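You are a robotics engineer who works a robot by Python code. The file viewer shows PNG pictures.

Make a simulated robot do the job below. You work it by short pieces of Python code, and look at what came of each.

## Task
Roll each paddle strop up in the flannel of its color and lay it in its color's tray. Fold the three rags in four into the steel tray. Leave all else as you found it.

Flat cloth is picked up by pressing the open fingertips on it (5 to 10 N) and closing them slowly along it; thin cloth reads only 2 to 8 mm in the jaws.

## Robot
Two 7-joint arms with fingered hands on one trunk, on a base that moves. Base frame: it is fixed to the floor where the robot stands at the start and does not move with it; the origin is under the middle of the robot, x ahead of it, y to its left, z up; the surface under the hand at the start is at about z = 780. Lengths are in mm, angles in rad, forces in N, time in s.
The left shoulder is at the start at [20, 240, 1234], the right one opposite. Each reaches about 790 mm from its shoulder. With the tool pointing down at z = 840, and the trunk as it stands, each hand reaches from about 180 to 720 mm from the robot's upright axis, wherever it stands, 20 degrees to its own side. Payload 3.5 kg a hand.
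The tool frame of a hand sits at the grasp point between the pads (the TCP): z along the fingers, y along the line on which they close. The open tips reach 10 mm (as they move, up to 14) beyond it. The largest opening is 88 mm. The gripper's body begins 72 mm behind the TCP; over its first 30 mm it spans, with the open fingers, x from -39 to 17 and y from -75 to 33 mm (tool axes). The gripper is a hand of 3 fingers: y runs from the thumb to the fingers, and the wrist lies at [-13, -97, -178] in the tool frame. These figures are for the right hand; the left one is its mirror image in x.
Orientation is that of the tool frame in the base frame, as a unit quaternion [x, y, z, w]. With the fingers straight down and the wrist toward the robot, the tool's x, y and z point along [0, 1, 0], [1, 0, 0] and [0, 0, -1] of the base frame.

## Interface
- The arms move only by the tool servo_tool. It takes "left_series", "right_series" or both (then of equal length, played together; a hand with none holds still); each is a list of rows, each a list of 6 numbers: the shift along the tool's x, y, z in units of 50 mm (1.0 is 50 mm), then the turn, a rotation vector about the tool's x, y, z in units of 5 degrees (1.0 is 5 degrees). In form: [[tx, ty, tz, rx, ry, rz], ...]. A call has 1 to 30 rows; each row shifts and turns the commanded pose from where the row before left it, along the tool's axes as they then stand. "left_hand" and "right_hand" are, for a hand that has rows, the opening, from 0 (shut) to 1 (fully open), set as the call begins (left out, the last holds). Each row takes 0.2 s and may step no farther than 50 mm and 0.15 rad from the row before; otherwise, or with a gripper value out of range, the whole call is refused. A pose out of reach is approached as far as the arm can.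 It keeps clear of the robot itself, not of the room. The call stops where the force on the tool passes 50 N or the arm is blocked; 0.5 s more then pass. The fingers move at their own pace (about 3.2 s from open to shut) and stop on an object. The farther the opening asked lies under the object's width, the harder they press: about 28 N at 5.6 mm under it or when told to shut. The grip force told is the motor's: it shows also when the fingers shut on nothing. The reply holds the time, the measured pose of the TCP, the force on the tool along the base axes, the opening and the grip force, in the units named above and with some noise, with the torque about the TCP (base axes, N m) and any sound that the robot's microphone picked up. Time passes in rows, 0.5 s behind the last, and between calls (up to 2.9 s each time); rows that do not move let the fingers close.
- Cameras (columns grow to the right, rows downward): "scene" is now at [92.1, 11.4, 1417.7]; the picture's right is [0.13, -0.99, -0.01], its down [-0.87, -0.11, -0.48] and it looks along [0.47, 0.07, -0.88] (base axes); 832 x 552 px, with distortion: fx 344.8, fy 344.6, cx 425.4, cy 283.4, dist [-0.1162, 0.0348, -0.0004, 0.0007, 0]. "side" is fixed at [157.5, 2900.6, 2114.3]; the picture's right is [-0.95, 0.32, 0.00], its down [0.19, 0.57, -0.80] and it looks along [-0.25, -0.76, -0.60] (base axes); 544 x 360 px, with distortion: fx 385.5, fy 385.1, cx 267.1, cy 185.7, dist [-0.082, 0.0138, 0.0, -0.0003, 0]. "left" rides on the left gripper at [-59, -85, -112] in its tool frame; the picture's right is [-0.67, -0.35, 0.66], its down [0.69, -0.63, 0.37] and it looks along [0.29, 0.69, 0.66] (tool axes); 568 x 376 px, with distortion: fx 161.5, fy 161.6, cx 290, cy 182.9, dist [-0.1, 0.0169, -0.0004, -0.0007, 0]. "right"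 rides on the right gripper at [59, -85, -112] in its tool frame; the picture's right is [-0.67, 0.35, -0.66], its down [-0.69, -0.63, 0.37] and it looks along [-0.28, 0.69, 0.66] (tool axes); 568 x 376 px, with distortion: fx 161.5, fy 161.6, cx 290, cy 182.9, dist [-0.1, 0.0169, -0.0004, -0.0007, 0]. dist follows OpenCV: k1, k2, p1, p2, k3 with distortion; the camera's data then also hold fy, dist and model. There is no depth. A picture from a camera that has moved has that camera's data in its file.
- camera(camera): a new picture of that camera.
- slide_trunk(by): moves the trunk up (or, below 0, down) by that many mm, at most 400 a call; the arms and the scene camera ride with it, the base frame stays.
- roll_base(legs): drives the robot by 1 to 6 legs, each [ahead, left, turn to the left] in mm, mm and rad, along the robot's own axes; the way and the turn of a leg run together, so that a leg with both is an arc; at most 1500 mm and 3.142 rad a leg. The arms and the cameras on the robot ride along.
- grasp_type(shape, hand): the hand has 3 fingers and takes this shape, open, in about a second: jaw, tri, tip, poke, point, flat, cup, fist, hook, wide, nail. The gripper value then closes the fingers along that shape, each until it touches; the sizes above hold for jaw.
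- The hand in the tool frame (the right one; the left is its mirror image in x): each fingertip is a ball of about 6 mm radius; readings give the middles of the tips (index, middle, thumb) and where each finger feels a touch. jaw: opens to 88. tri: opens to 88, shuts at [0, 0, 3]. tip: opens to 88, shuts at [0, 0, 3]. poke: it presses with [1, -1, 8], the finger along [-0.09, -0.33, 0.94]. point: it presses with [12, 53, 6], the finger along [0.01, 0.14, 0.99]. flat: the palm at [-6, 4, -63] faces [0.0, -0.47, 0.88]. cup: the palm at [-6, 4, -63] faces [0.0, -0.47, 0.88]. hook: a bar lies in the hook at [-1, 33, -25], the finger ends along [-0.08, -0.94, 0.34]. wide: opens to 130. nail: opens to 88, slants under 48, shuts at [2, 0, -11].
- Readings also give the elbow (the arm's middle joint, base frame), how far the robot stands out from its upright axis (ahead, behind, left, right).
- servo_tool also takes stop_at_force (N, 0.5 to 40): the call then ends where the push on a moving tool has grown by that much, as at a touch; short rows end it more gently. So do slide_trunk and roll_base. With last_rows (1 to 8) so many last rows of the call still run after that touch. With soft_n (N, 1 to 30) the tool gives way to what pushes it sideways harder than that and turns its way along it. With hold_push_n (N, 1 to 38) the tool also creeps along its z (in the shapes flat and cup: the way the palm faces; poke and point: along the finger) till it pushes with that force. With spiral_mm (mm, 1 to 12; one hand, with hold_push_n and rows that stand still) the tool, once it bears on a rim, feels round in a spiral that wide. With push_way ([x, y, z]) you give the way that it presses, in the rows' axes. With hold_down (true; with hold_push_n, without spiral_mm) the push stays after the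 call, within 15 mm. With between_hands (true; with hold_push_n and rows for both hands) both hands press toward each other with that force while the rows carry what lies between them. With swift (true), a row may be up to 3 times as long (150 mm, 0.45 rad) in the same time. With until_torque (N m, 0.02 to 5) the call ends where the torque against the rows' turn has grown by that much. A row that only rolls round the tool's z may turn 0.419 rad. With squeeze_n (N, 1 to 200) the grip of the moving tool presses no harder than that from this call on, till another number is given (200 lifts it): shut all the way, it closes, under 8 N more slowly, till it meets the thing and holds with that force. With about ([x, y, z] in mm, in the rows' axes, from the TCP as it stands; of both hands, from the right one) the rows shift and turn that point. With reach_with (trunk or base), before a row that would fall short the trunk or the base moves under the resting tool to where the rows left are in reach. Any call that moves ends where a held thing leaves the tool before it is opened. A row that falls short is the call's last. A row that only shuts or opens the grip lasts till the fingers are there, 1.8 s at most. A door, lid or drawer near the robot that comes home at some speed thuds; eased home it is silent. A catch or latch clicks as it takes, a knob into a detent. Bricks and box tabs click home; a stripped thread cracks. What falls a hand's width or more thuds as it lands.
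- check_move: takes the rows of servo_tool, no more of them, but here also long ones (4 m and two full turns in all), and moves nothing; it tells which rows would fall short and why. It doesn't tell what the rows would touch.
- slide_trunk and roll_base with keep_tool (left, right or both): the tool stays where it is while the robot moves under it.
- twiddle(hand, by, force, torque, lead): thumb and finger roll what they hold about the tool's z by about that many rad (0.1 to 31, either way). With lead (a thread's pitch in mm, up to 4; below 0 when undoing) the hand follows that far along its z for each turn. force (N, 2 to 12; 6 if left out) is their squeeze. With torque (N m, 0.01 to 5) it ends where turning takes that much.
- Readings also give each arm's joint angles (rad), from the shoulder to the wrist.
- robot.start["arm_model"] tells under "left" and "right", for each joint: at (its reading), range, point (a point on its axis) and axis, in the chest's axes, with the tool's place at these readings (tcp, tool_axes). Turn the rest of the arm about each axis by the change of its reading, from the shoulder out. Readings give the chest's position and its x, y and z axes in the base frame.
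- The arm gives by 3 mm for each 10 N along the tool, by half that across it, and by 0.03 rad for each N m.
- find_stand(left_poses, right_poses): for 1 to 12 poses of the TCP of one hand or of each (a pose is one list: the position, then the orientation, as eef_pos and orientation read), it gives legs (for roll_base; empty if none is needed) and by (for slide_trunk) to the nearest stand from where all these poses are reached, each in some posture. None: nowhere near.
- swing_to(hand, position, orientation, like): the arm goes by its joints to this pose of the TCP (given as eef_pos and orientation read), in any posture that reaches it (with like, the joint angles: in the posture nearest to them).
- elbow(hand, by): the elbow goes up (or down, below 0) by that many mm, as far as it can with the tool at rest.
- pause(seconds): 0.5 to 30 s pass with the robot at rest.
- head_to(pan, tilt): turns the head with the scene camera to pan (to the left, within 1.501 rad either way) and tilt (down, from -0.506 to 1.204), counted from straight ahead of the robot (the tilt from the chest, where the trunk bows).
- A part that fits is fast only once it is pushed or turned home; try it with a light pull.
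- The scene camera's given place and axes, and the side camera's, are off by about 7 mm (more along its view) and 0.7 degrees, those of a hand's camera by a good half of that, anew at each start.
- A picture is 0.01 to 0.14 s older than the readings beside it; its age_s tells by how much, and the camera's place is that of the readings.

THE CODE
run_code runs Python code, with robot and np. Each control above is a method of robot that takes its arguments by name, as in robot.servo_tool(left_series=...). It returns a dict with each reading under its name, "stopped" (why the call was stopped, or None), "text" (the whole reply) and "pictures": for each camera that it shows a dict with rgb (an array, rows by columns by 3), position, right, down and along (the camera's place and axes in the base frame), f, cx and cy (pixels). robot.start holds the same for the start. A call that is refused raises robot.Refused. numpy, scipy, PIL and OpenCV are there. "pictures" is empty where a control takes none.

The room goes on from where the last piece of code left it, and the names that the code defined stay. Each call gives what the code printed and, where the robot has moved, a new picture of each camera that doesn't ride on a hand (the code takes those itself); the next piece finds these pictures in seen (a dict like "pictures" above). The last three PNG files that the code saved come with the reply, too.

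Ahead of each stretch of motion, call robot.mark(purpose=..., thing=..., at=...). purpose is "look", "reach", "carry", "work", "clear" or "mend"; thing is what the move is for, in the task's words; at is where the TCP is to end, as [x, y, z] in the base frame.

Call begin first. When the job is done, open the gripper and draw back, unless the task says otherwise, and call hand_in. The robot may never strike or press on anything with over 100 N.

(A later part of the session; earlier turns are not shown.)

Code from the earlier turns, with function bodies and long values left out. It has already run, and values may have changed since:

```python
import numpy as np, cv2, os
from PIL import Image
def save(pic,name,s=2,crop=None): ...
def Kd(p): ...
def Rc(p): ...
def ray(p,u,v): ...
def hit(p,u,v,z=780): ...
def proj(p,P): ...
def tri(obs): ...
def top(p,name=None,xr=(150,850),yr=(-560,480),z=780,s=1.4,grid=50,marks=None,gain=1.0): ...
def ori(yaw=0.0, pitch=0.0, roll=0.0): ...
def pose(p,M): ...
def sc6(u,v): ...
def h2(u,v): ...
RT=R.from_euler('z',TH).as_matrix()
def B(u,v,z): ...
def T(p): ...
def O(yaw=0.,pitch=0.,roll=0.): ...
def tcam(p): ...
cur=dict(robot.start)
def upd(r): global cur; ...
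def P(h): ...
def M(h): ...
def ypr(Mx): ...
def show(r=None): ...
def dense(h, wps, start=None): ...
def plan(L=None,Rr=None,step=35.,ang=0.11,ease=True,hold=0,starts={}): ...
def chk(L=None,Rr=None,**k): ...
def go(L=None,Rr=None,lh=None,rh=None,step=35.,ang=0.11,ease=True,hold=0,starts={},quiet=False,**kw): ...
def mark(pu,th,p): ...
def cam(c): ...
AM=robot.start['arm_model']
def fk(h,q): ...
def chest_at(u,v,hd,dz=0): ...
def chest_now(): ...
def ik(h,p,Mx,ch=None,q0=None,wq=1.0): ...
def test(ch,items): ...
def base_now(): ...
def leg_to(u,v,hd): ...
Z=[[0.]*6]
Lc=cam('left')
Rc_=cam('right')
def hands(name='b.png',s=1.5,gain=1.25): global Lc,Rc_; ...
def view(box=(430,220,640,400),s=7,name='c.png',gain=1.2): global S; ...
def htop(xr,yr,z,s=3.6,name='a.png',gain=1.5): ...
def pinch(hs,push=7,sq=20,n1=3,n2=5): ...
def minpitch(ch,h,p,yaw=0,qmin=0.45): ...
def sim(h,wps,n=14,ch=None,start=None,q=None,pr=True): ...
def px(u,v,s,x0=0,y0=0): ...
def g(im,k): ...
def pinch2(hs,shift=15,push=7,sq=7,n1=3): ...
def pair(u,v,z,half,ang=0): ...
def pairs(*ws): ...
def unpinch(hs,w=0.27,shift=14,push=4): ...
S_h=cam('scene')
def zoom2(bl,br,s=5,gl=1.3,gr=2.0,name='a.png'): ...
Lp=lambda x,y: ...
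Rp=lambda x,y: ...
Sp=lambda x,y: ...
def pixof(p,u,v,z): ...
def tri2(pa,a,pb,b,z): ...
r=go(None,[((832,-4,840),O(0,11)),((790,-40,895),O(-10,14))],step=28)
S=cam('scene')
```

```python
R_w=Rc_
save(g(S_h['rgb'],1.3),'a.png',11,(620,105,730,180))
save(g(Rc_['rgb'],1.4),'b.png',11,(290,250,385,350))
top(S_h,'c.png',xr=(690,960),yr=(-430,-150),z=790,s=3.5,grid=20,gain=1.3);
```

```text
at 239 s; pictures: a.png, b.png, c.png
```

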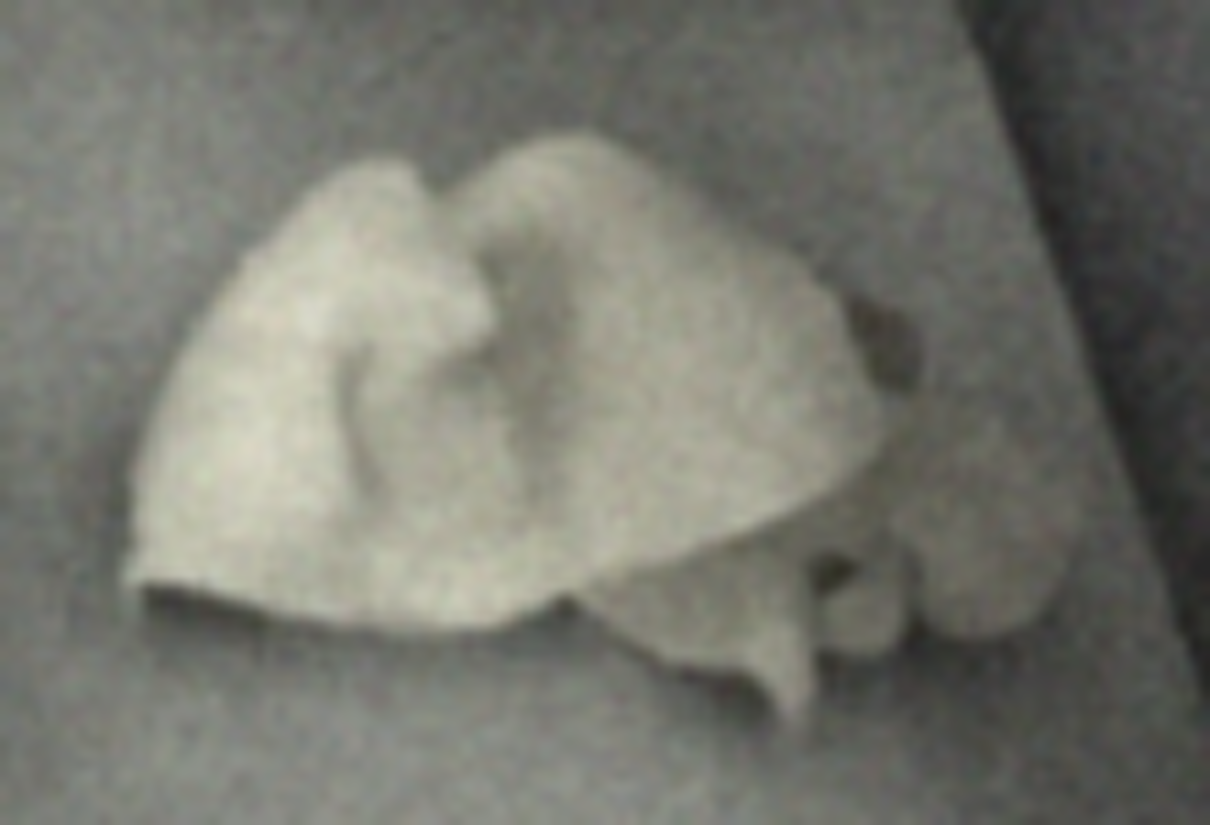

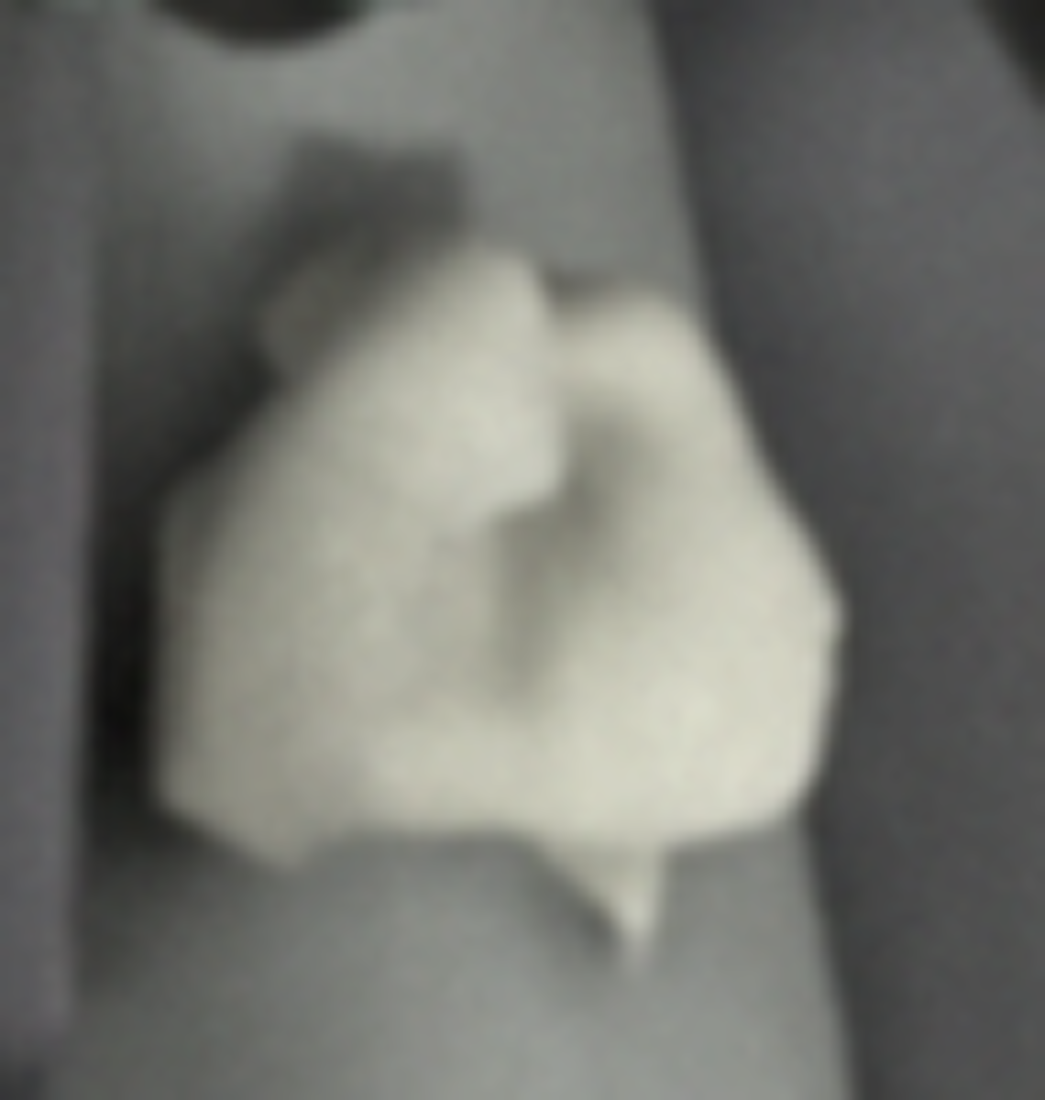

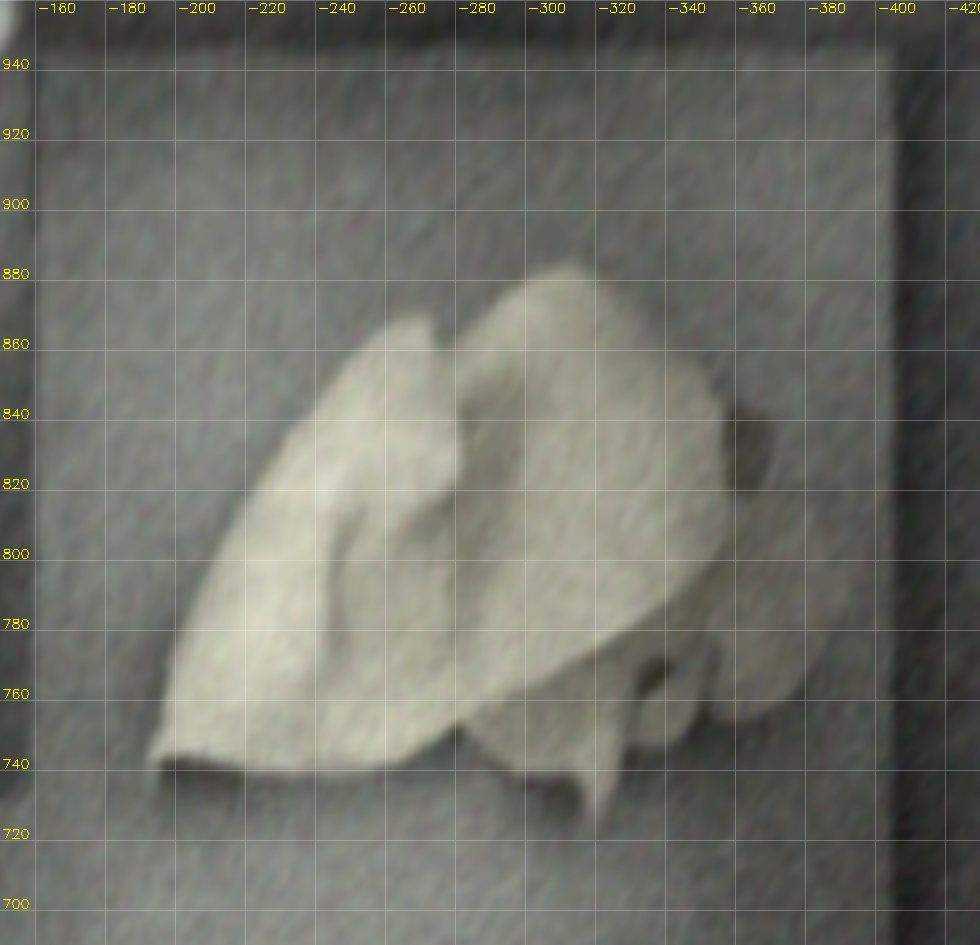

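```python
mark('reach','white rag',(745,-185,890))
r=go(None,[((745,-185,890),O(-5,5))],step=30)
Rc_=cam('right');R_w2=Rc_
save(g(Rc_['rgb'],1.4),'b.png',2.5)
save(g(Rc_['rgb'],1.4),'a.png',7,(220,190,400,350))
```

```text
L p [284.7 510.8 871.1] ypr [-52.7  -0.3  -0.3] F [-0.3 -0.6  0.1] w 24.3 gf 0.0 elb [ -28.  712. 1045.] q [0.517, 1.234, -0.529, 2.225, 1.854, -1.225, -0.14]
R p [ 745.4 -184.5  888.9] ypr [-4.7  5.   0.2] F [-0.  -1.2  0.4] w 22.7 gf 0.1 elb [ 351. -228. 1003.] q [0.267, 1.07, 0.267, 1.405, 1.145, -1.325, 0.702]
t 240.9 base [ 29.8 182.2] 24.6 trunk [-219.0, 235.0]
at 241 s; pictures: scene, side, b.png, a.png
```

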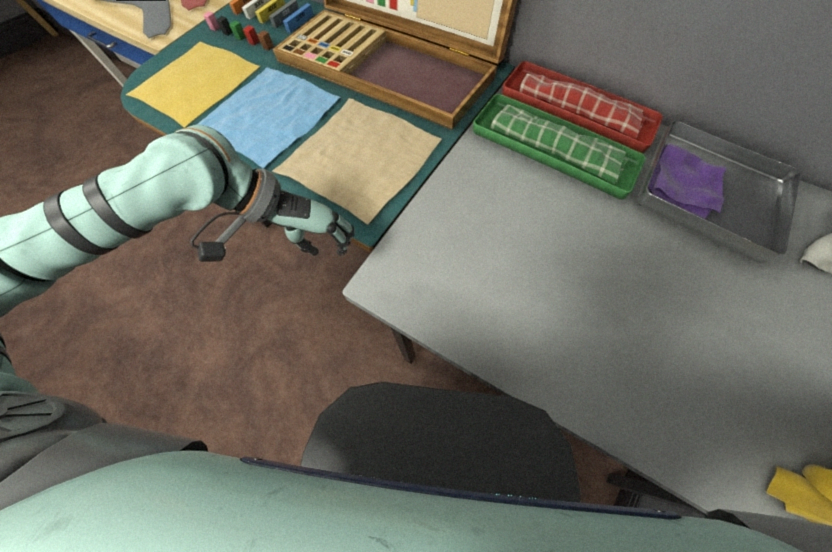

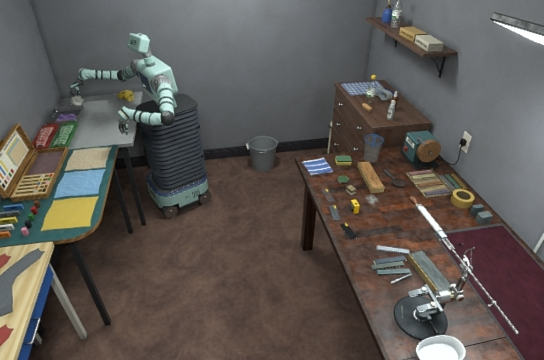

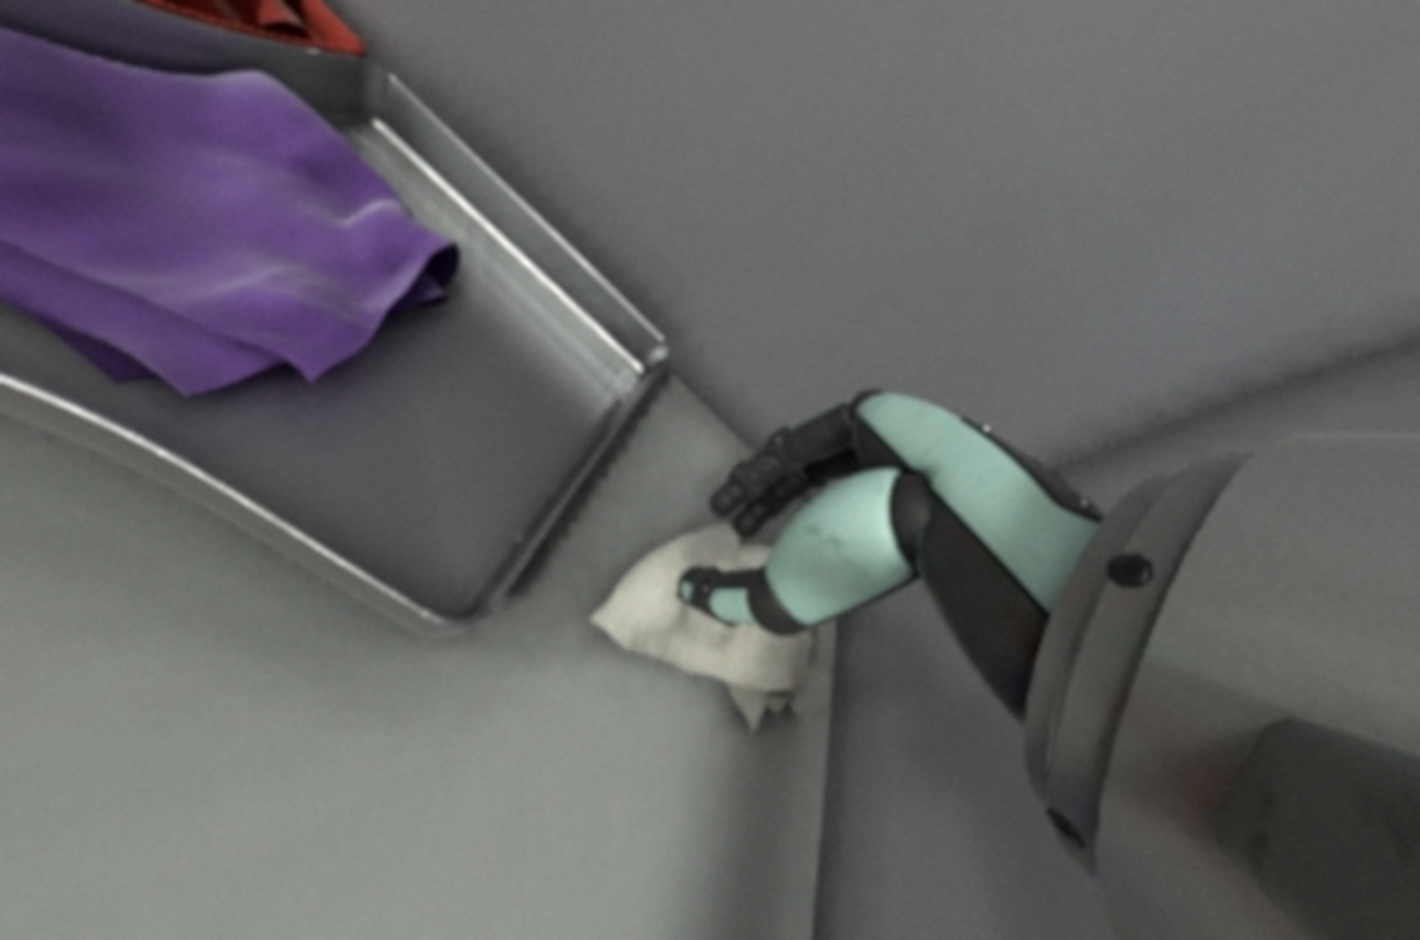

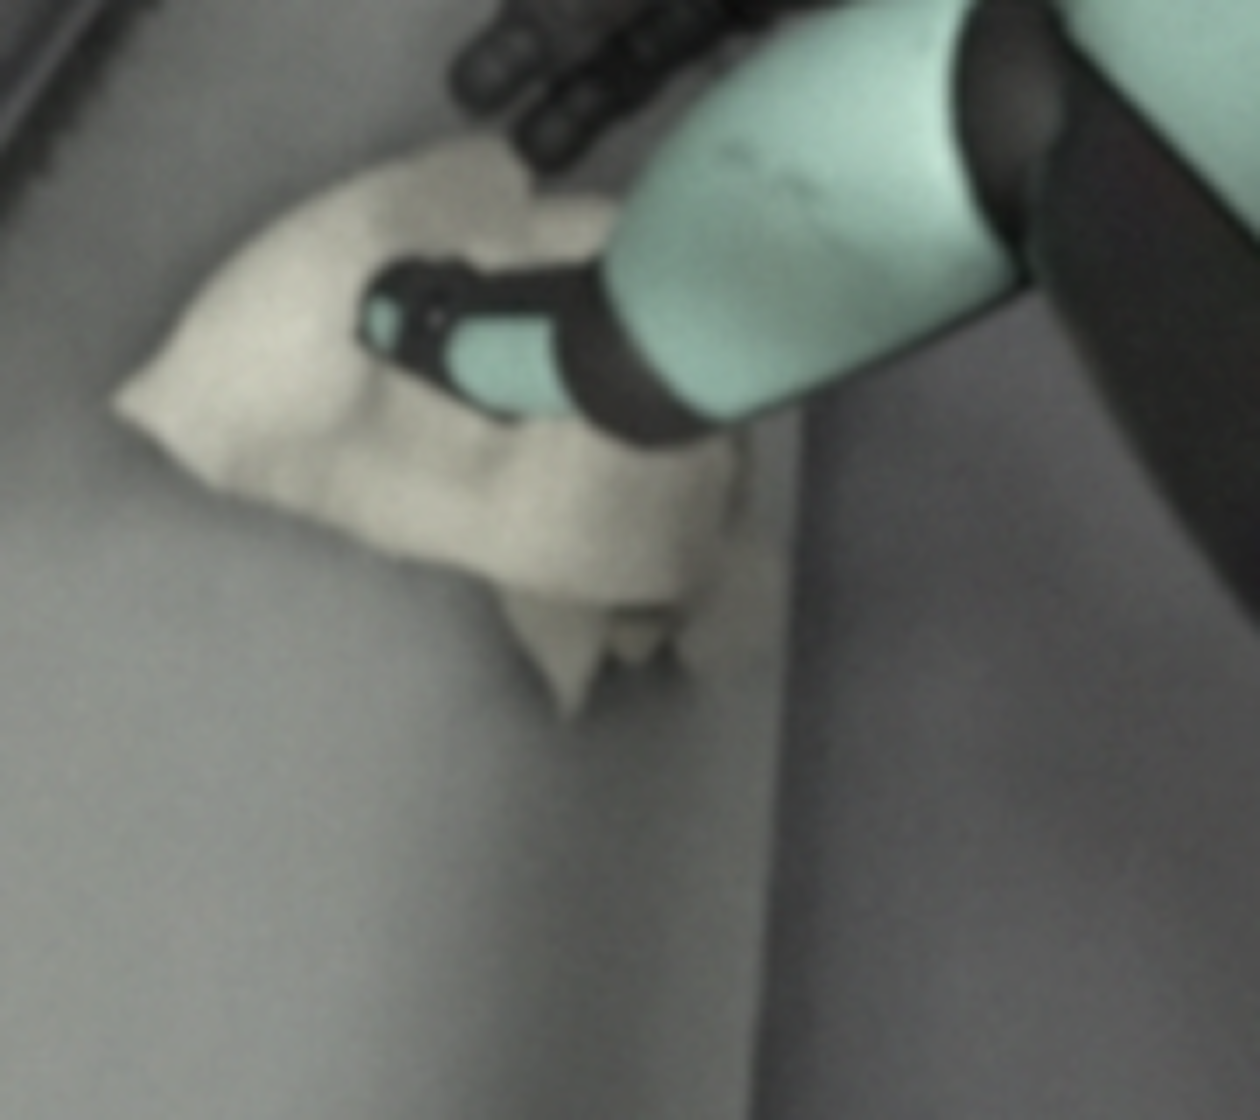

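```python
S=cam('scene');save(g(S['rgb'],1.4),'a.png',14,(790,222,832,282))
a=(R_w2,220+110/7,190+403/7);b=(S_h,620+125/11,105+585/11);c=(R_w,290+165/11,250+800/11)
print(tri([a,b]),tri([a,c]),tri([b,c]))
print('T2',tri([(R_w2,220+570/7,190+720/7),(R_w,290+638/11,250+965/11)]),tri([(R_w2,220+570/7,190+720/7),(S_h,620+795/11,105+725/11)]))
print('e',tri([(R_w2,220+215/7,190+487/7),(R_w,290+295/11,250+868/11)]))
A=top(R_w2,None,xr=(690,860),yr=(-340,-160),z=790,s=4.5,grid=20,gain=1.5);Bm=top(S_h,None,xr=(690,860),yr=(-340,-160),z=790,s=4.5,grid=20,gain=1.3)
Image.fromarray(np.hstack([A,Bm])).save('b.png')
```

```text
(array([ 727.4, -186.2,  803. ]), [1.525283910777432, 1.5252839107776068]) (array([ 731.4, -191.7,  791.9]), [0.37697011342220865, 0.37697011342232195]) (array([ 731.1, -186.3,  798.4]), [1.3543620175891784, 1.3543620175892614])
T2 (array([ 724.3, -328.4,  783.4]), [0.13300909750298262, 0.13300909750303808]) (array([ 720.4, -316.2,  795.2]), [0.28562037577960864, 0.2856203757796673])
e (array([ 726.7, -216.4,  794.7]), [0.046185956704480474, 0.046185956704075465])
at 241 s; pictures: a.png, b.png
```

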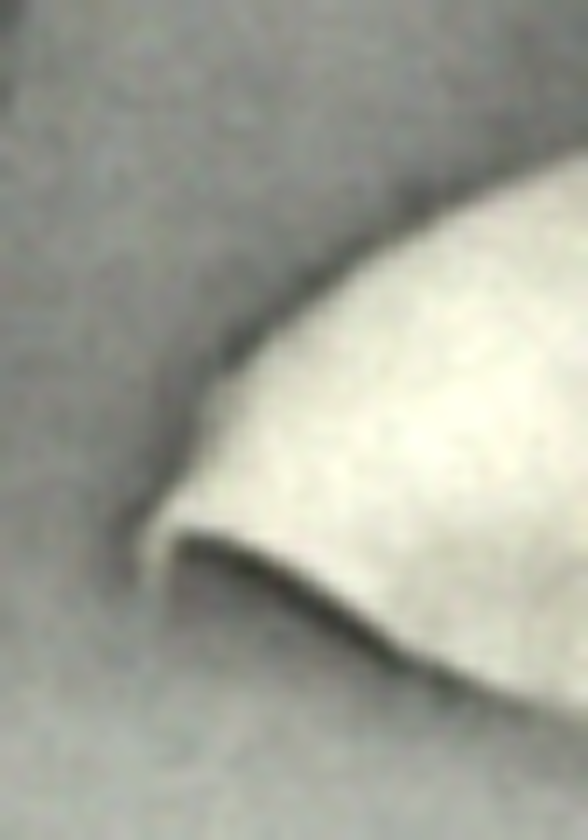

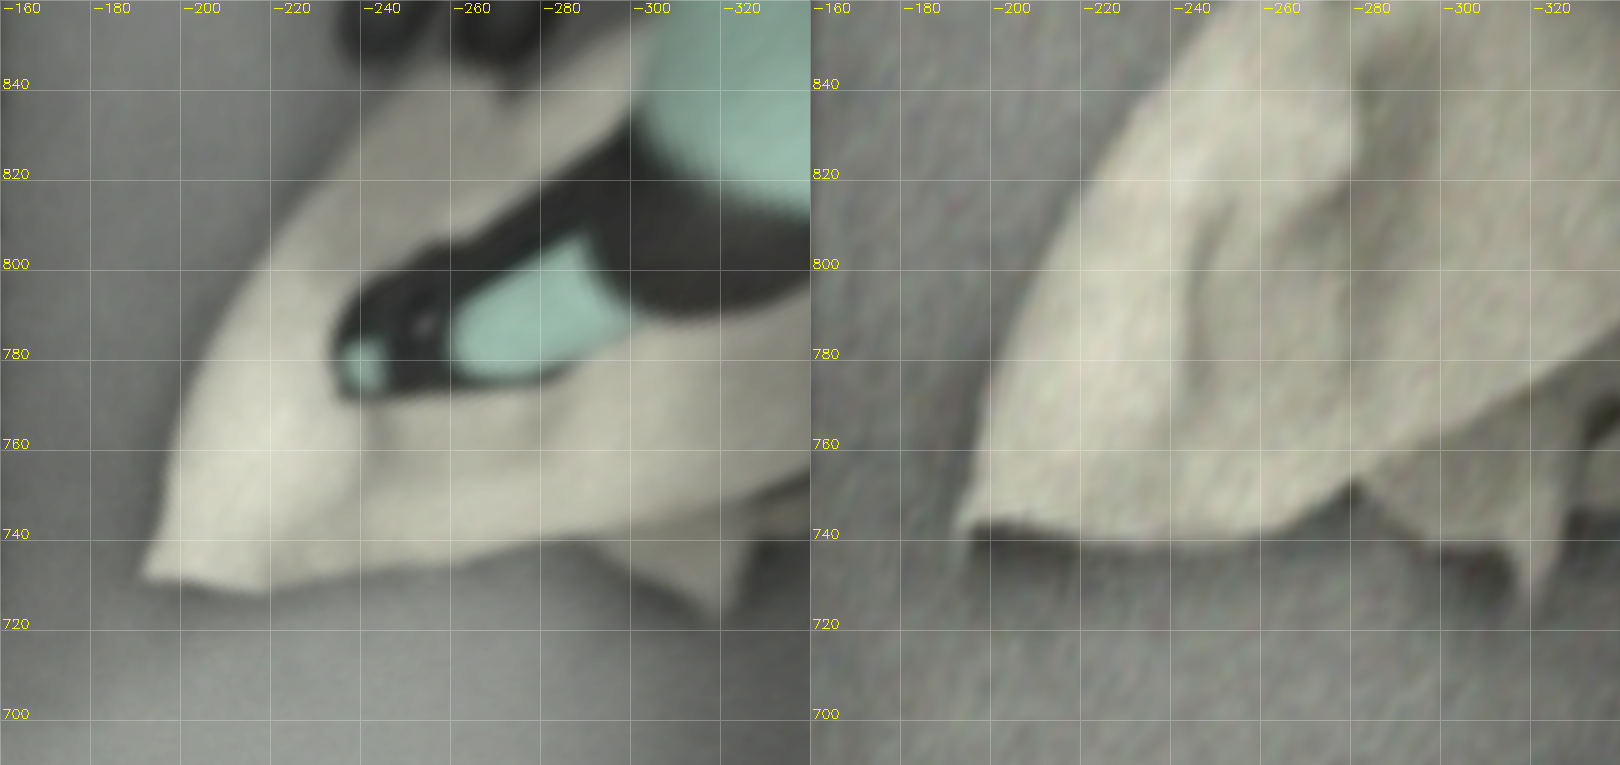

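```python
mark('reach','white rag',(754,-209.5,793))
r=go(None,[((752,-206,845),O(-13,0)),((754,-209.5,815),O(-15,0)),((754,-209.5,794),None)],step=22)
Rc_=cam('right')
def tipsT(h): return [P(h)+RT.T@M(h)@np.array(x) for x in cur[h+'_fingertips']]
save(g(Rc_['rgb'],1.4),'a.png',6,(200,150,400,330))
top(Rc_,'b.png',xr=(700,820),yr=(-280,-160),z=783,s=7,grid=10,gain=1.5,marks=tipsT('right'));
```

```text
L p [284.6 510.9 871.2] ypr [-52.7  -0.3  -0.3] F [-0.3 -0.7  0.2] w 24.3 gf 0.1 elb [ -28.  712. 1045.] q [0.517, 1.236, -0.529, 2.227, 1.854, -1.225, -0.138]
R p [ 755.  -209.8  794.4] ypr [-15.    0.1  -0.3] F [-2.1 -1.4  0.9] w 22.7 gf 0.0 elb [ 368. -196.  981.] q [0.374, 0.965, 0.148, 1.105, 0.955, -1.182, 0.726]
t 242.4 base [ 29.8 182.2] 24.6 trunk [-219.0, 235.0]
at 243 s; pictures: scene, side, a.png, b.png
```

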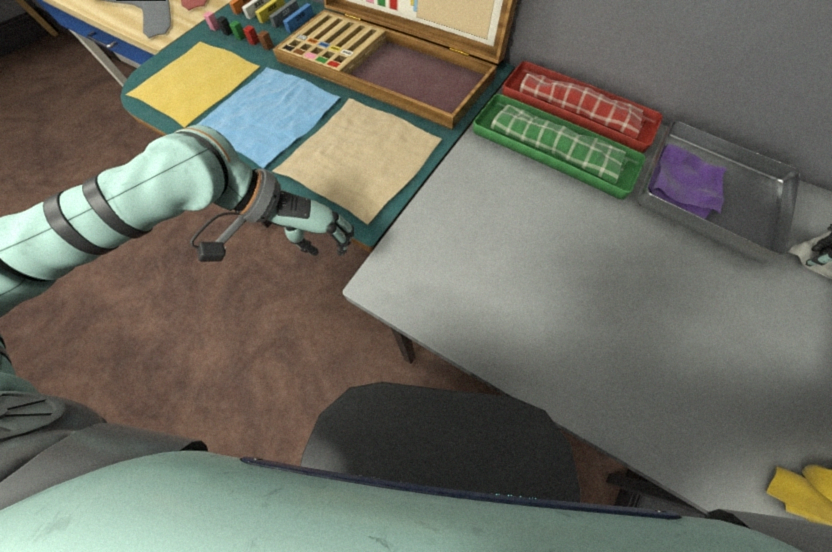

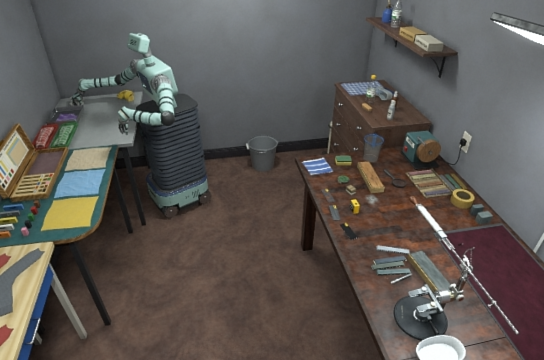

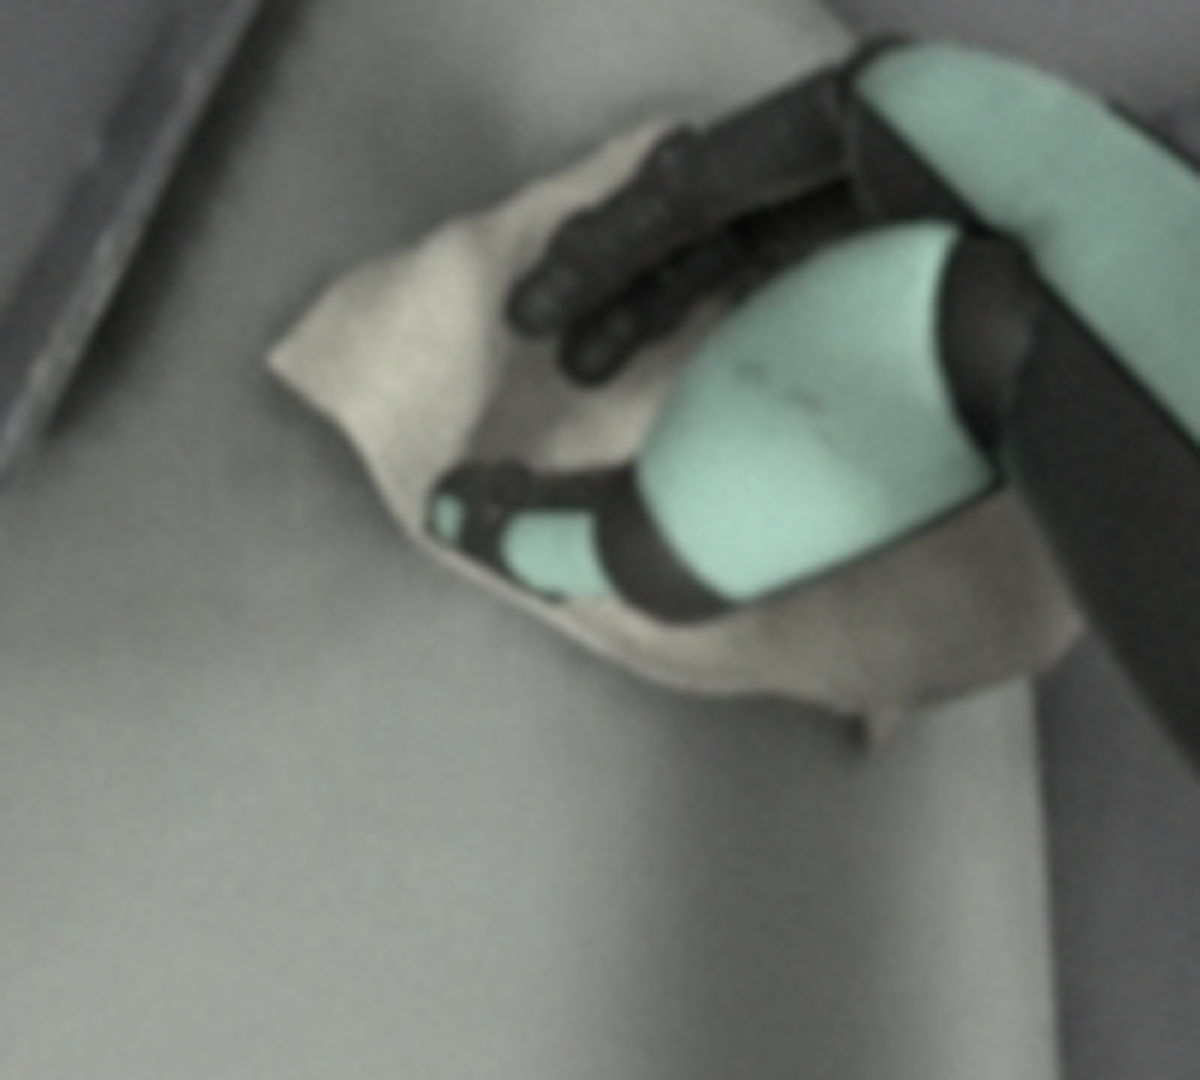

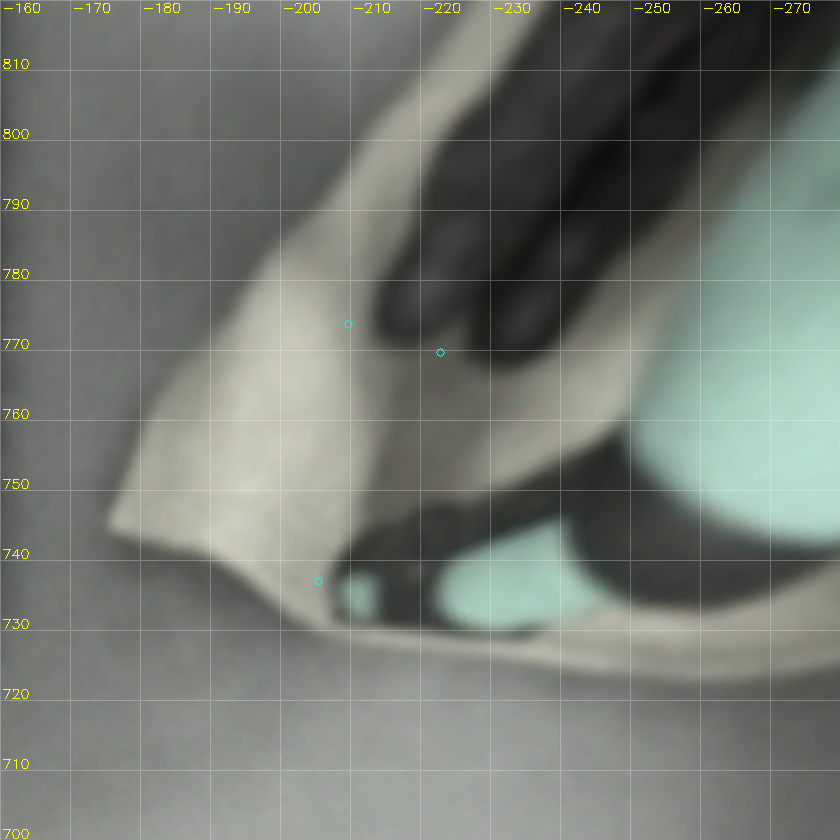

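```python
mark('work','white rag',(766,-213,790))
st=pinch2(['right'],shift=12,push=7,sq=8)
mark('carry','white rag',(740,-200,900))
r=go(None,[((758,-211,830),None),((740,-200,900),O(-8,0))],step=25,starts=st)
Rc_=cam('right');save(g(Rc_['rgb'],1.4),'b.png',2.2)
```

```text
pressed [(array([ 754.6, -209.8,  791.8]), 5.4, 23.0)] None
shut [(array([ 766. , -211.4,  792. ]), 5.7, 0.0, 8.0, [[3.5, 2.3, 2.9], [-9.1, 1.7, 4.5], [-0.6, -9.3, 3.7]])] None
L p [284.7 510.9 871.2] ypr [-52.7  -0.3  -0.3] F [1.2 0.2 0.8] w 24.3 gf 0.0 elb [ -28.  712. 1045.] q [0.517, 1.234, -0.529, 2.225, 1.854, -1.225, -0.138]
R p [ 739.8 -201.8  898.4] ypr [-7.9  0.1 -0.2] F [-0.1 -2.7 -1.9] w 0.0 gf 8.5 elb [ 360. -228. 1016.] q [0.309, 1.112, 0.269, 1.346, 1.223, -1.454, 0.749]
t 246.8 base [ 29.8 182.2] 24.6 trunk [-219.0, 235.0]
at 247 s; pictures: scene, side, b.png
```

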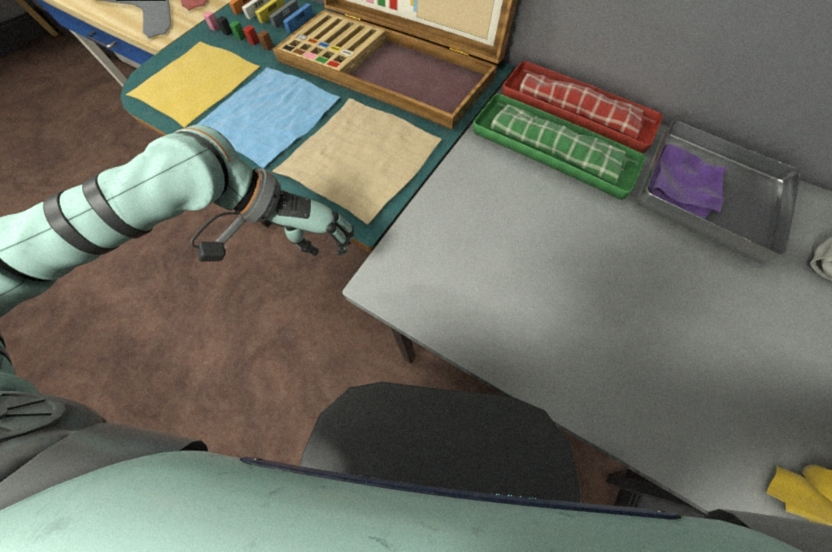

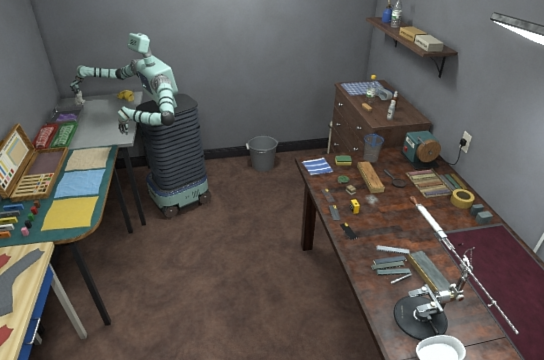

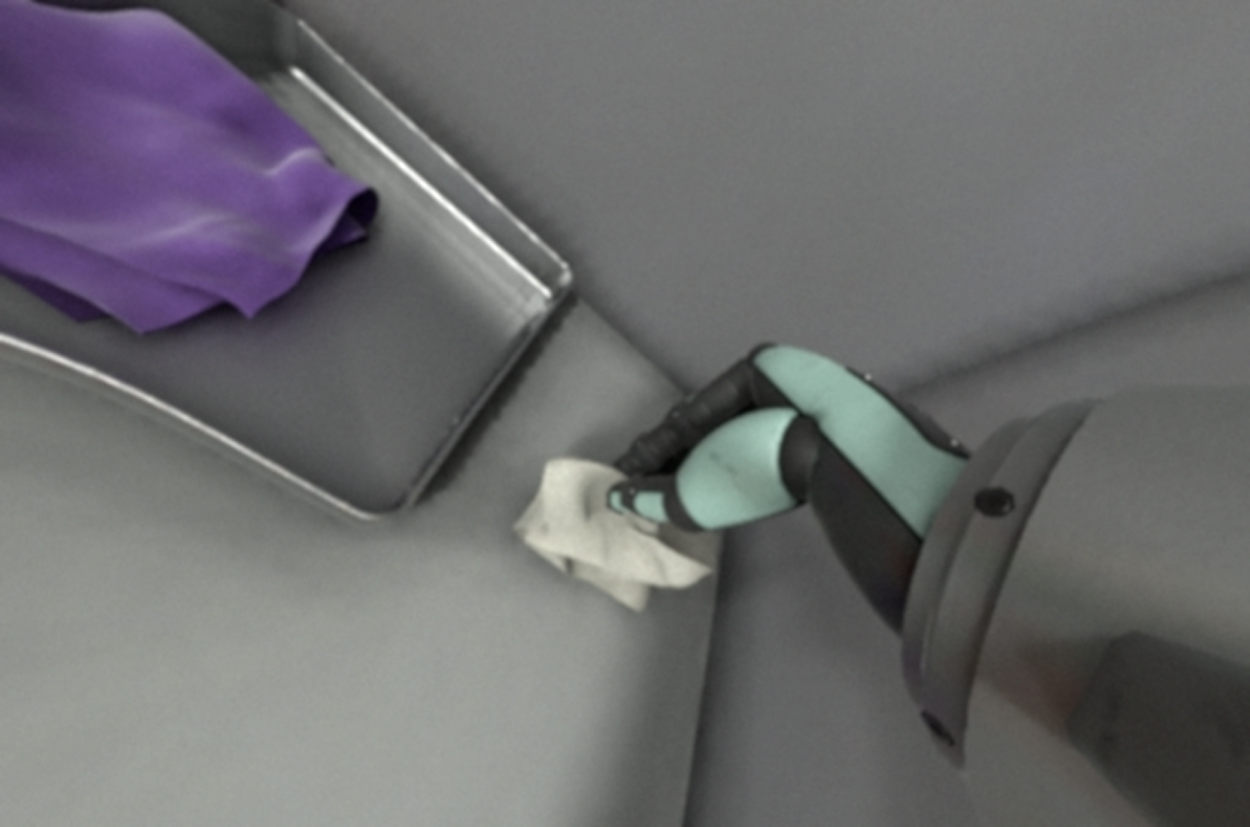

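```python
W=[((660,-190,1060),O(5,0)),((590,-40,1160),O(35,0)),((580,220,1165),O(72,0))]
print(chk(None,W))
ch=chest_at(50,130,2,-90)
o=sim('right',[((480,130,1040),O(80,0)),((360,10,830),O(90,0))],n=4,ch=ch,start=(np.array([580,220,1165.]),O(72,0)),q=[1.3,0.7,-0.6,1.3,2.0,-1.8,0.2])
```

```text
every row is in reach
right fingertips at the last pose, as now bent (base frame): [[602.0, 145.0, 1163.0], [614.0, 138.0, 1163.0], [602.0, 132.0, 1164.0]]
[ 580.  220. 1165.] 0.1 [ 403.  -68. 1200.] [ 562.  124. 1343.] [1.69, 0.34, -0.67, 1.02, 2.01, -1.8, 0.34]
[ 532.  178. 1112.] 0.0 [ 405. -137. 1144.] [ 521.   81. 1290.] [1.46, 0.51, -0.67, 1.47, 2.03, -1.78, 0.44]
[ 480.  130. 1040.] 0.0 [ 380. -202. 1081.] [ 476.   32. 1218.] [1.19, 0.65, -0.65, 1.84, 1.99, -1.74, 0.44]
[423.  74. 947.] 0.0 [ 317. -262. 1008.] [ 427.  -24. 1125.] [0.83, 0.76, -0.61, 2.11, 1.88, -1.67, 0.29]
[360.  10. 830.] 0.0 [ 201. -309.  946.] [ 373.  -87. 1008.] [0.35, 0.83, -0.54, 2.22, 1.71, -1.55, -0.12]
at 247 s; pictures: scene, side
```

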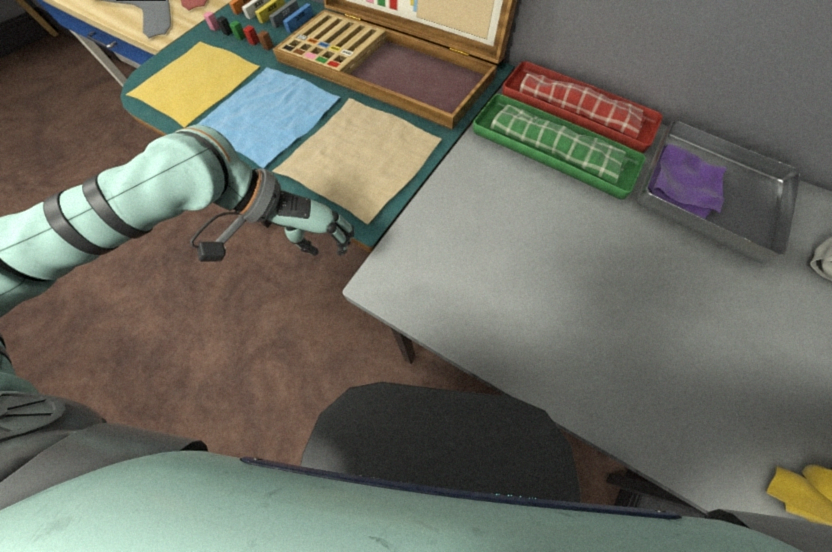

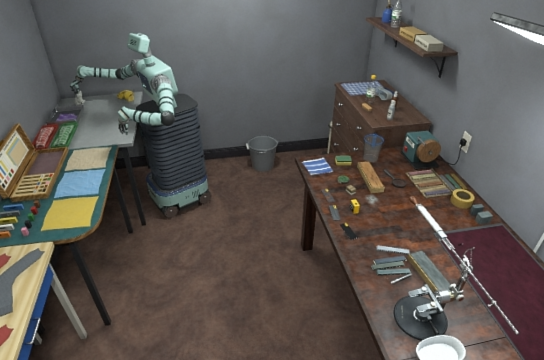

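```python
mark('carry','white rag',(580,220,1165))
r=go(None,W,step=42,ang=0.13)
r=upd(robot.roll_base(legs=[leg_to(50,140,2)],keep_tool='right'));show(r)
hands('b.png');view(box=(280,0,600,260),s=4,name='c.png',gain=1.1)
```

```text
L p [284.3 511.7 871. ] ypr [-52.7  -0.2  -0.3] F [-0.3 -0.4  0.5] w 24.3 gf 0.0 elb [ -28.  712. 1045.] q [0.515, 1.236, -0.529, 2.229, 1.852, -1.225, -0.138]
R p [ 580.5  220.  1167.6] ypr [71.9  0.1  0.2] F [-2.  -2.7 -0.7] w 0.0 gf 8.1 elb [ 389. -109. 1331.] q [-0.663, 2.513, 1.066, 1.527, 2.733, -1.1, -0.01]
t 250.8 base [ 29.8 182.2] 24.6 trunk [-219.0, 235.0]
L p [297.4 499.8 870.9] ypr [-54.7  -0.2  -0.3] F [-0.1  0.6  0.8] w 24.3 gf 0.1 elb [  -8.  710. 1045.] q [0.517, 1.237, -0.527, 2.231, 1.855, -1.225, -0.136]
R p [ 580.1  220.  1168. ] ypr [71.9  0.1  0.4] F [-0.5 -2.9  0.6] w 0.0 gf 8.1 elb [ 391. -110. 1325.] q [-0.74, 2.553, 1.173, 1.491, 2.707, -1.124, 0.016]
t 252.1 base [ 31.4 178.5] 22.7 trunk [-219.0, 236.0]
at 253 s; pictures: scene, side, b.png, c.png
```

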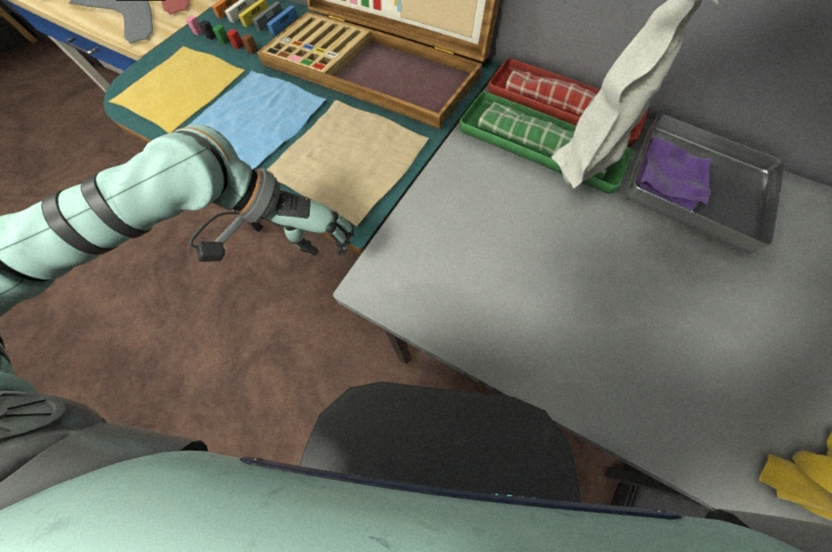

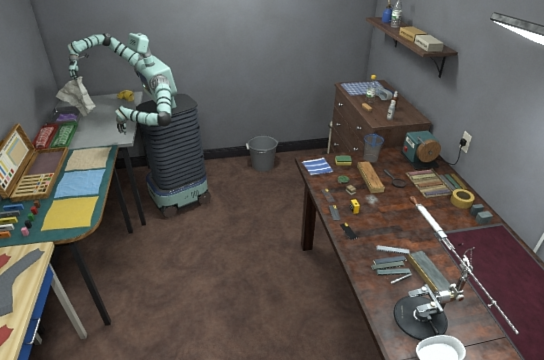

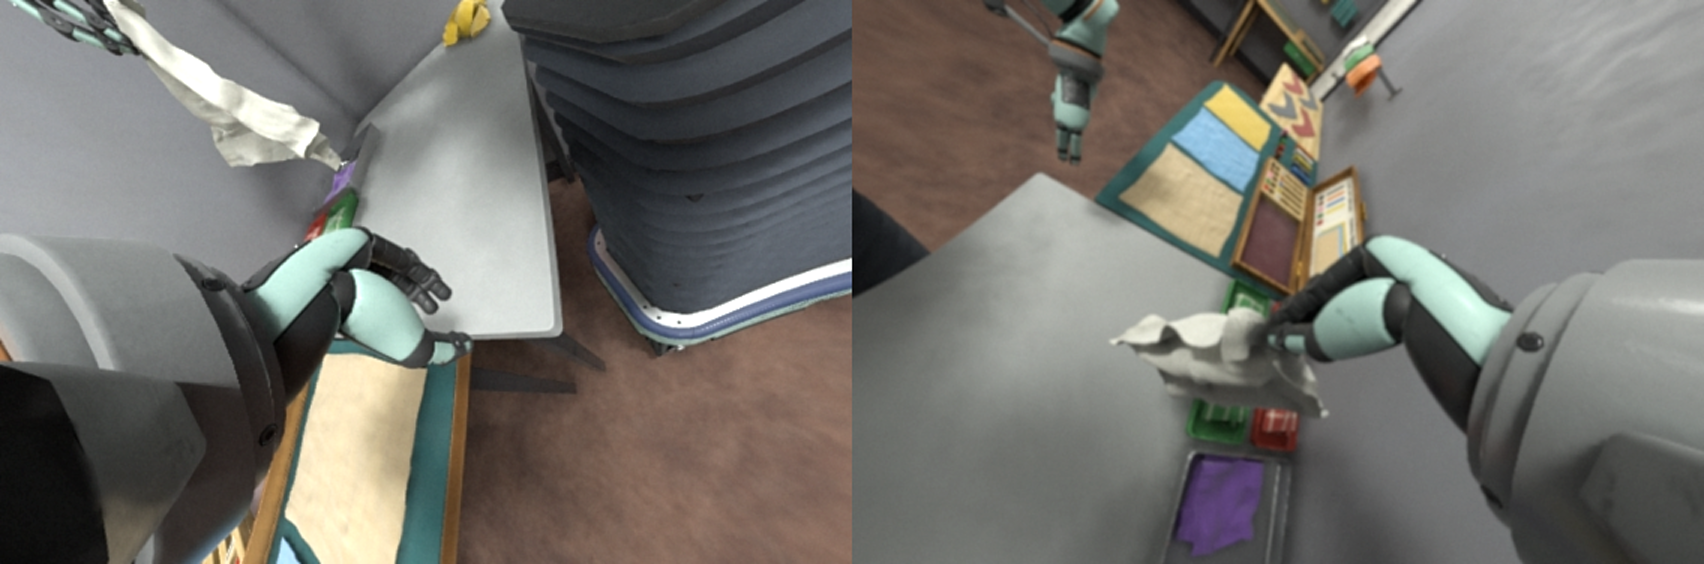

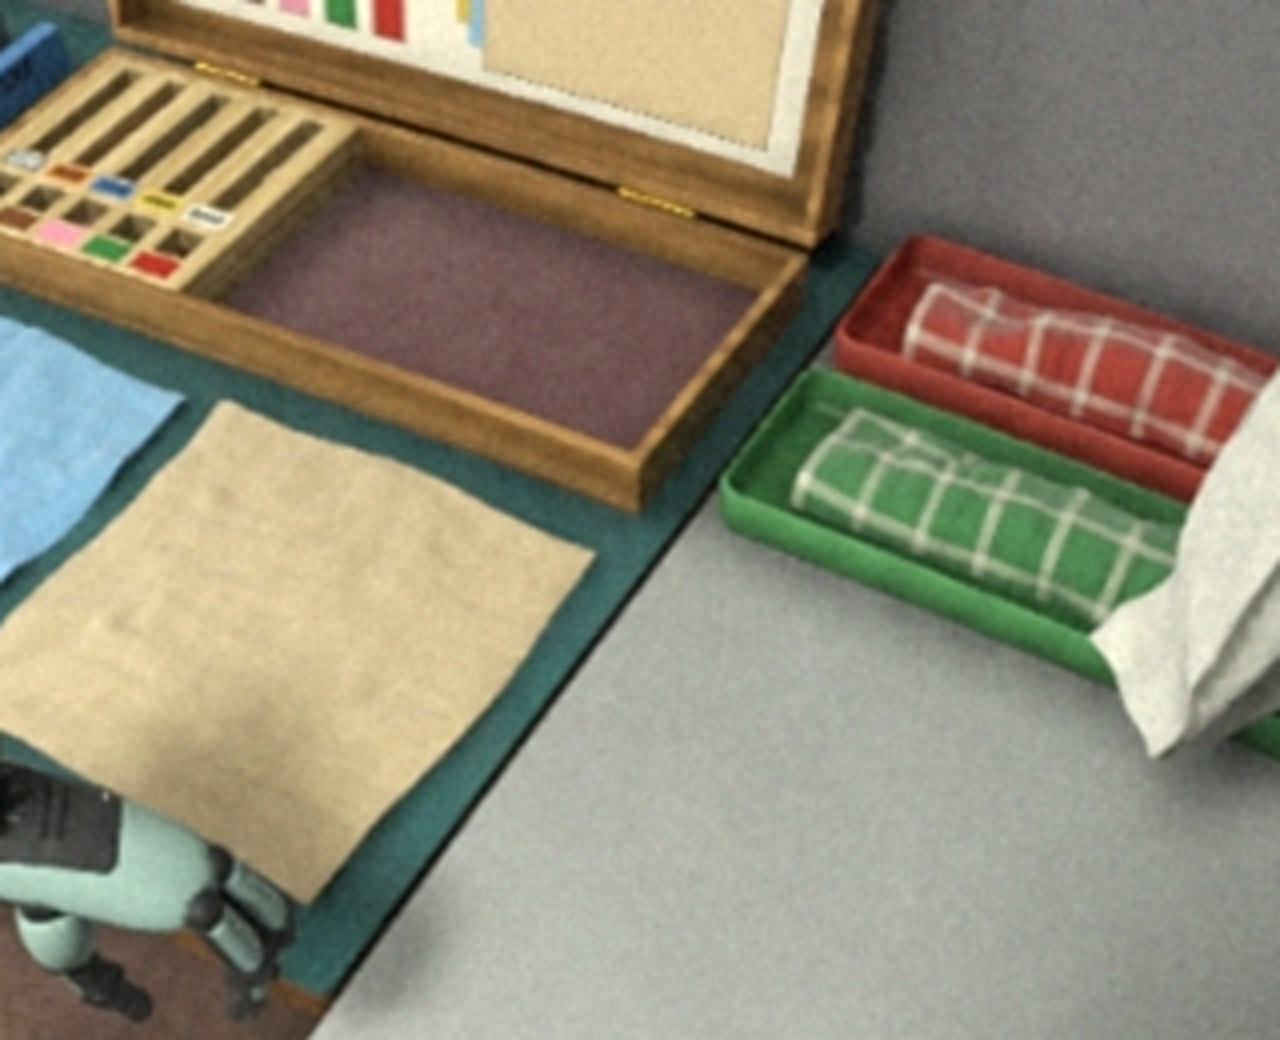

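```python
print(r['text'][:900]);print(np.round(AM['right']['range'],2))
sd=cam('side');save(g(sd['rgb'],1.3),'a.png',7,(40,20,200,150))
save(g(Lc['rgb'],1.0),'b.png',6,(40,0,260,140))
save(g(Rc_['rgb'],1.4),'c.png',7,(160,180,340,300))
```

```text
t: 252.1
left_eef_pos: [360.9, 456.1, 870.9]
left_orientation: [0.971, 0.239, -0.003, -0.001]
left_ft_force: [0.0, 0.6, 0.8]
left_moment: [-0.14, -0.01, 0.05]
left_grip_width: 24.3
left_grip_force: 0.1
left_shape: jaw
left_fingertips: [[-4.7, 18.7, 4.0], [8.3, 18.6, 3.0], [0.1, -20.4, 2.9]]
left_joint angles: [0.517, 1.237, -0.527, 2.231, 1.855, -1.225, -0.136]
left_elbow: [86.0, 705.0, 1045.0]
right_eef_pos: [604.1, 141.3, 1168.0]
right_orientation: [0.222, 0.975, 0.002, -0.003]
right_ft_force: [-0.9, -2.8, 0.6]
right_moment: [0.54, 0.0, 0.0]
right_grip_width: 0.0
right_grip_force: 8.1
right_shape: jaw
right_fingertips: [[3.5, 3.3, 3.6], [-9.1, 1.7, 4.5], [-0.6, -9.3, 3.7]]
right_joint angles: [-0.74, 2.553, 1.173, 1.491, 2.707, -1.124, 0.016]
right_elbow: [373.0, -161.0, 1325.0]
trunk travel left (down, up): [-219.0, 236.0]
robot x, y, heading: [54.7, 172.8, 0.263]
stands out: [560.0, 
[[-1.1  3. ]
 [-0.4  2.6]
 [-2.6  2.6]
 [ 0.   2.5]
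 [-2.9  2.9]
 [-2.9  2.9]
 [-3.   3. ]]
at 256 s; pictures: a.png, b.png, c.png
```

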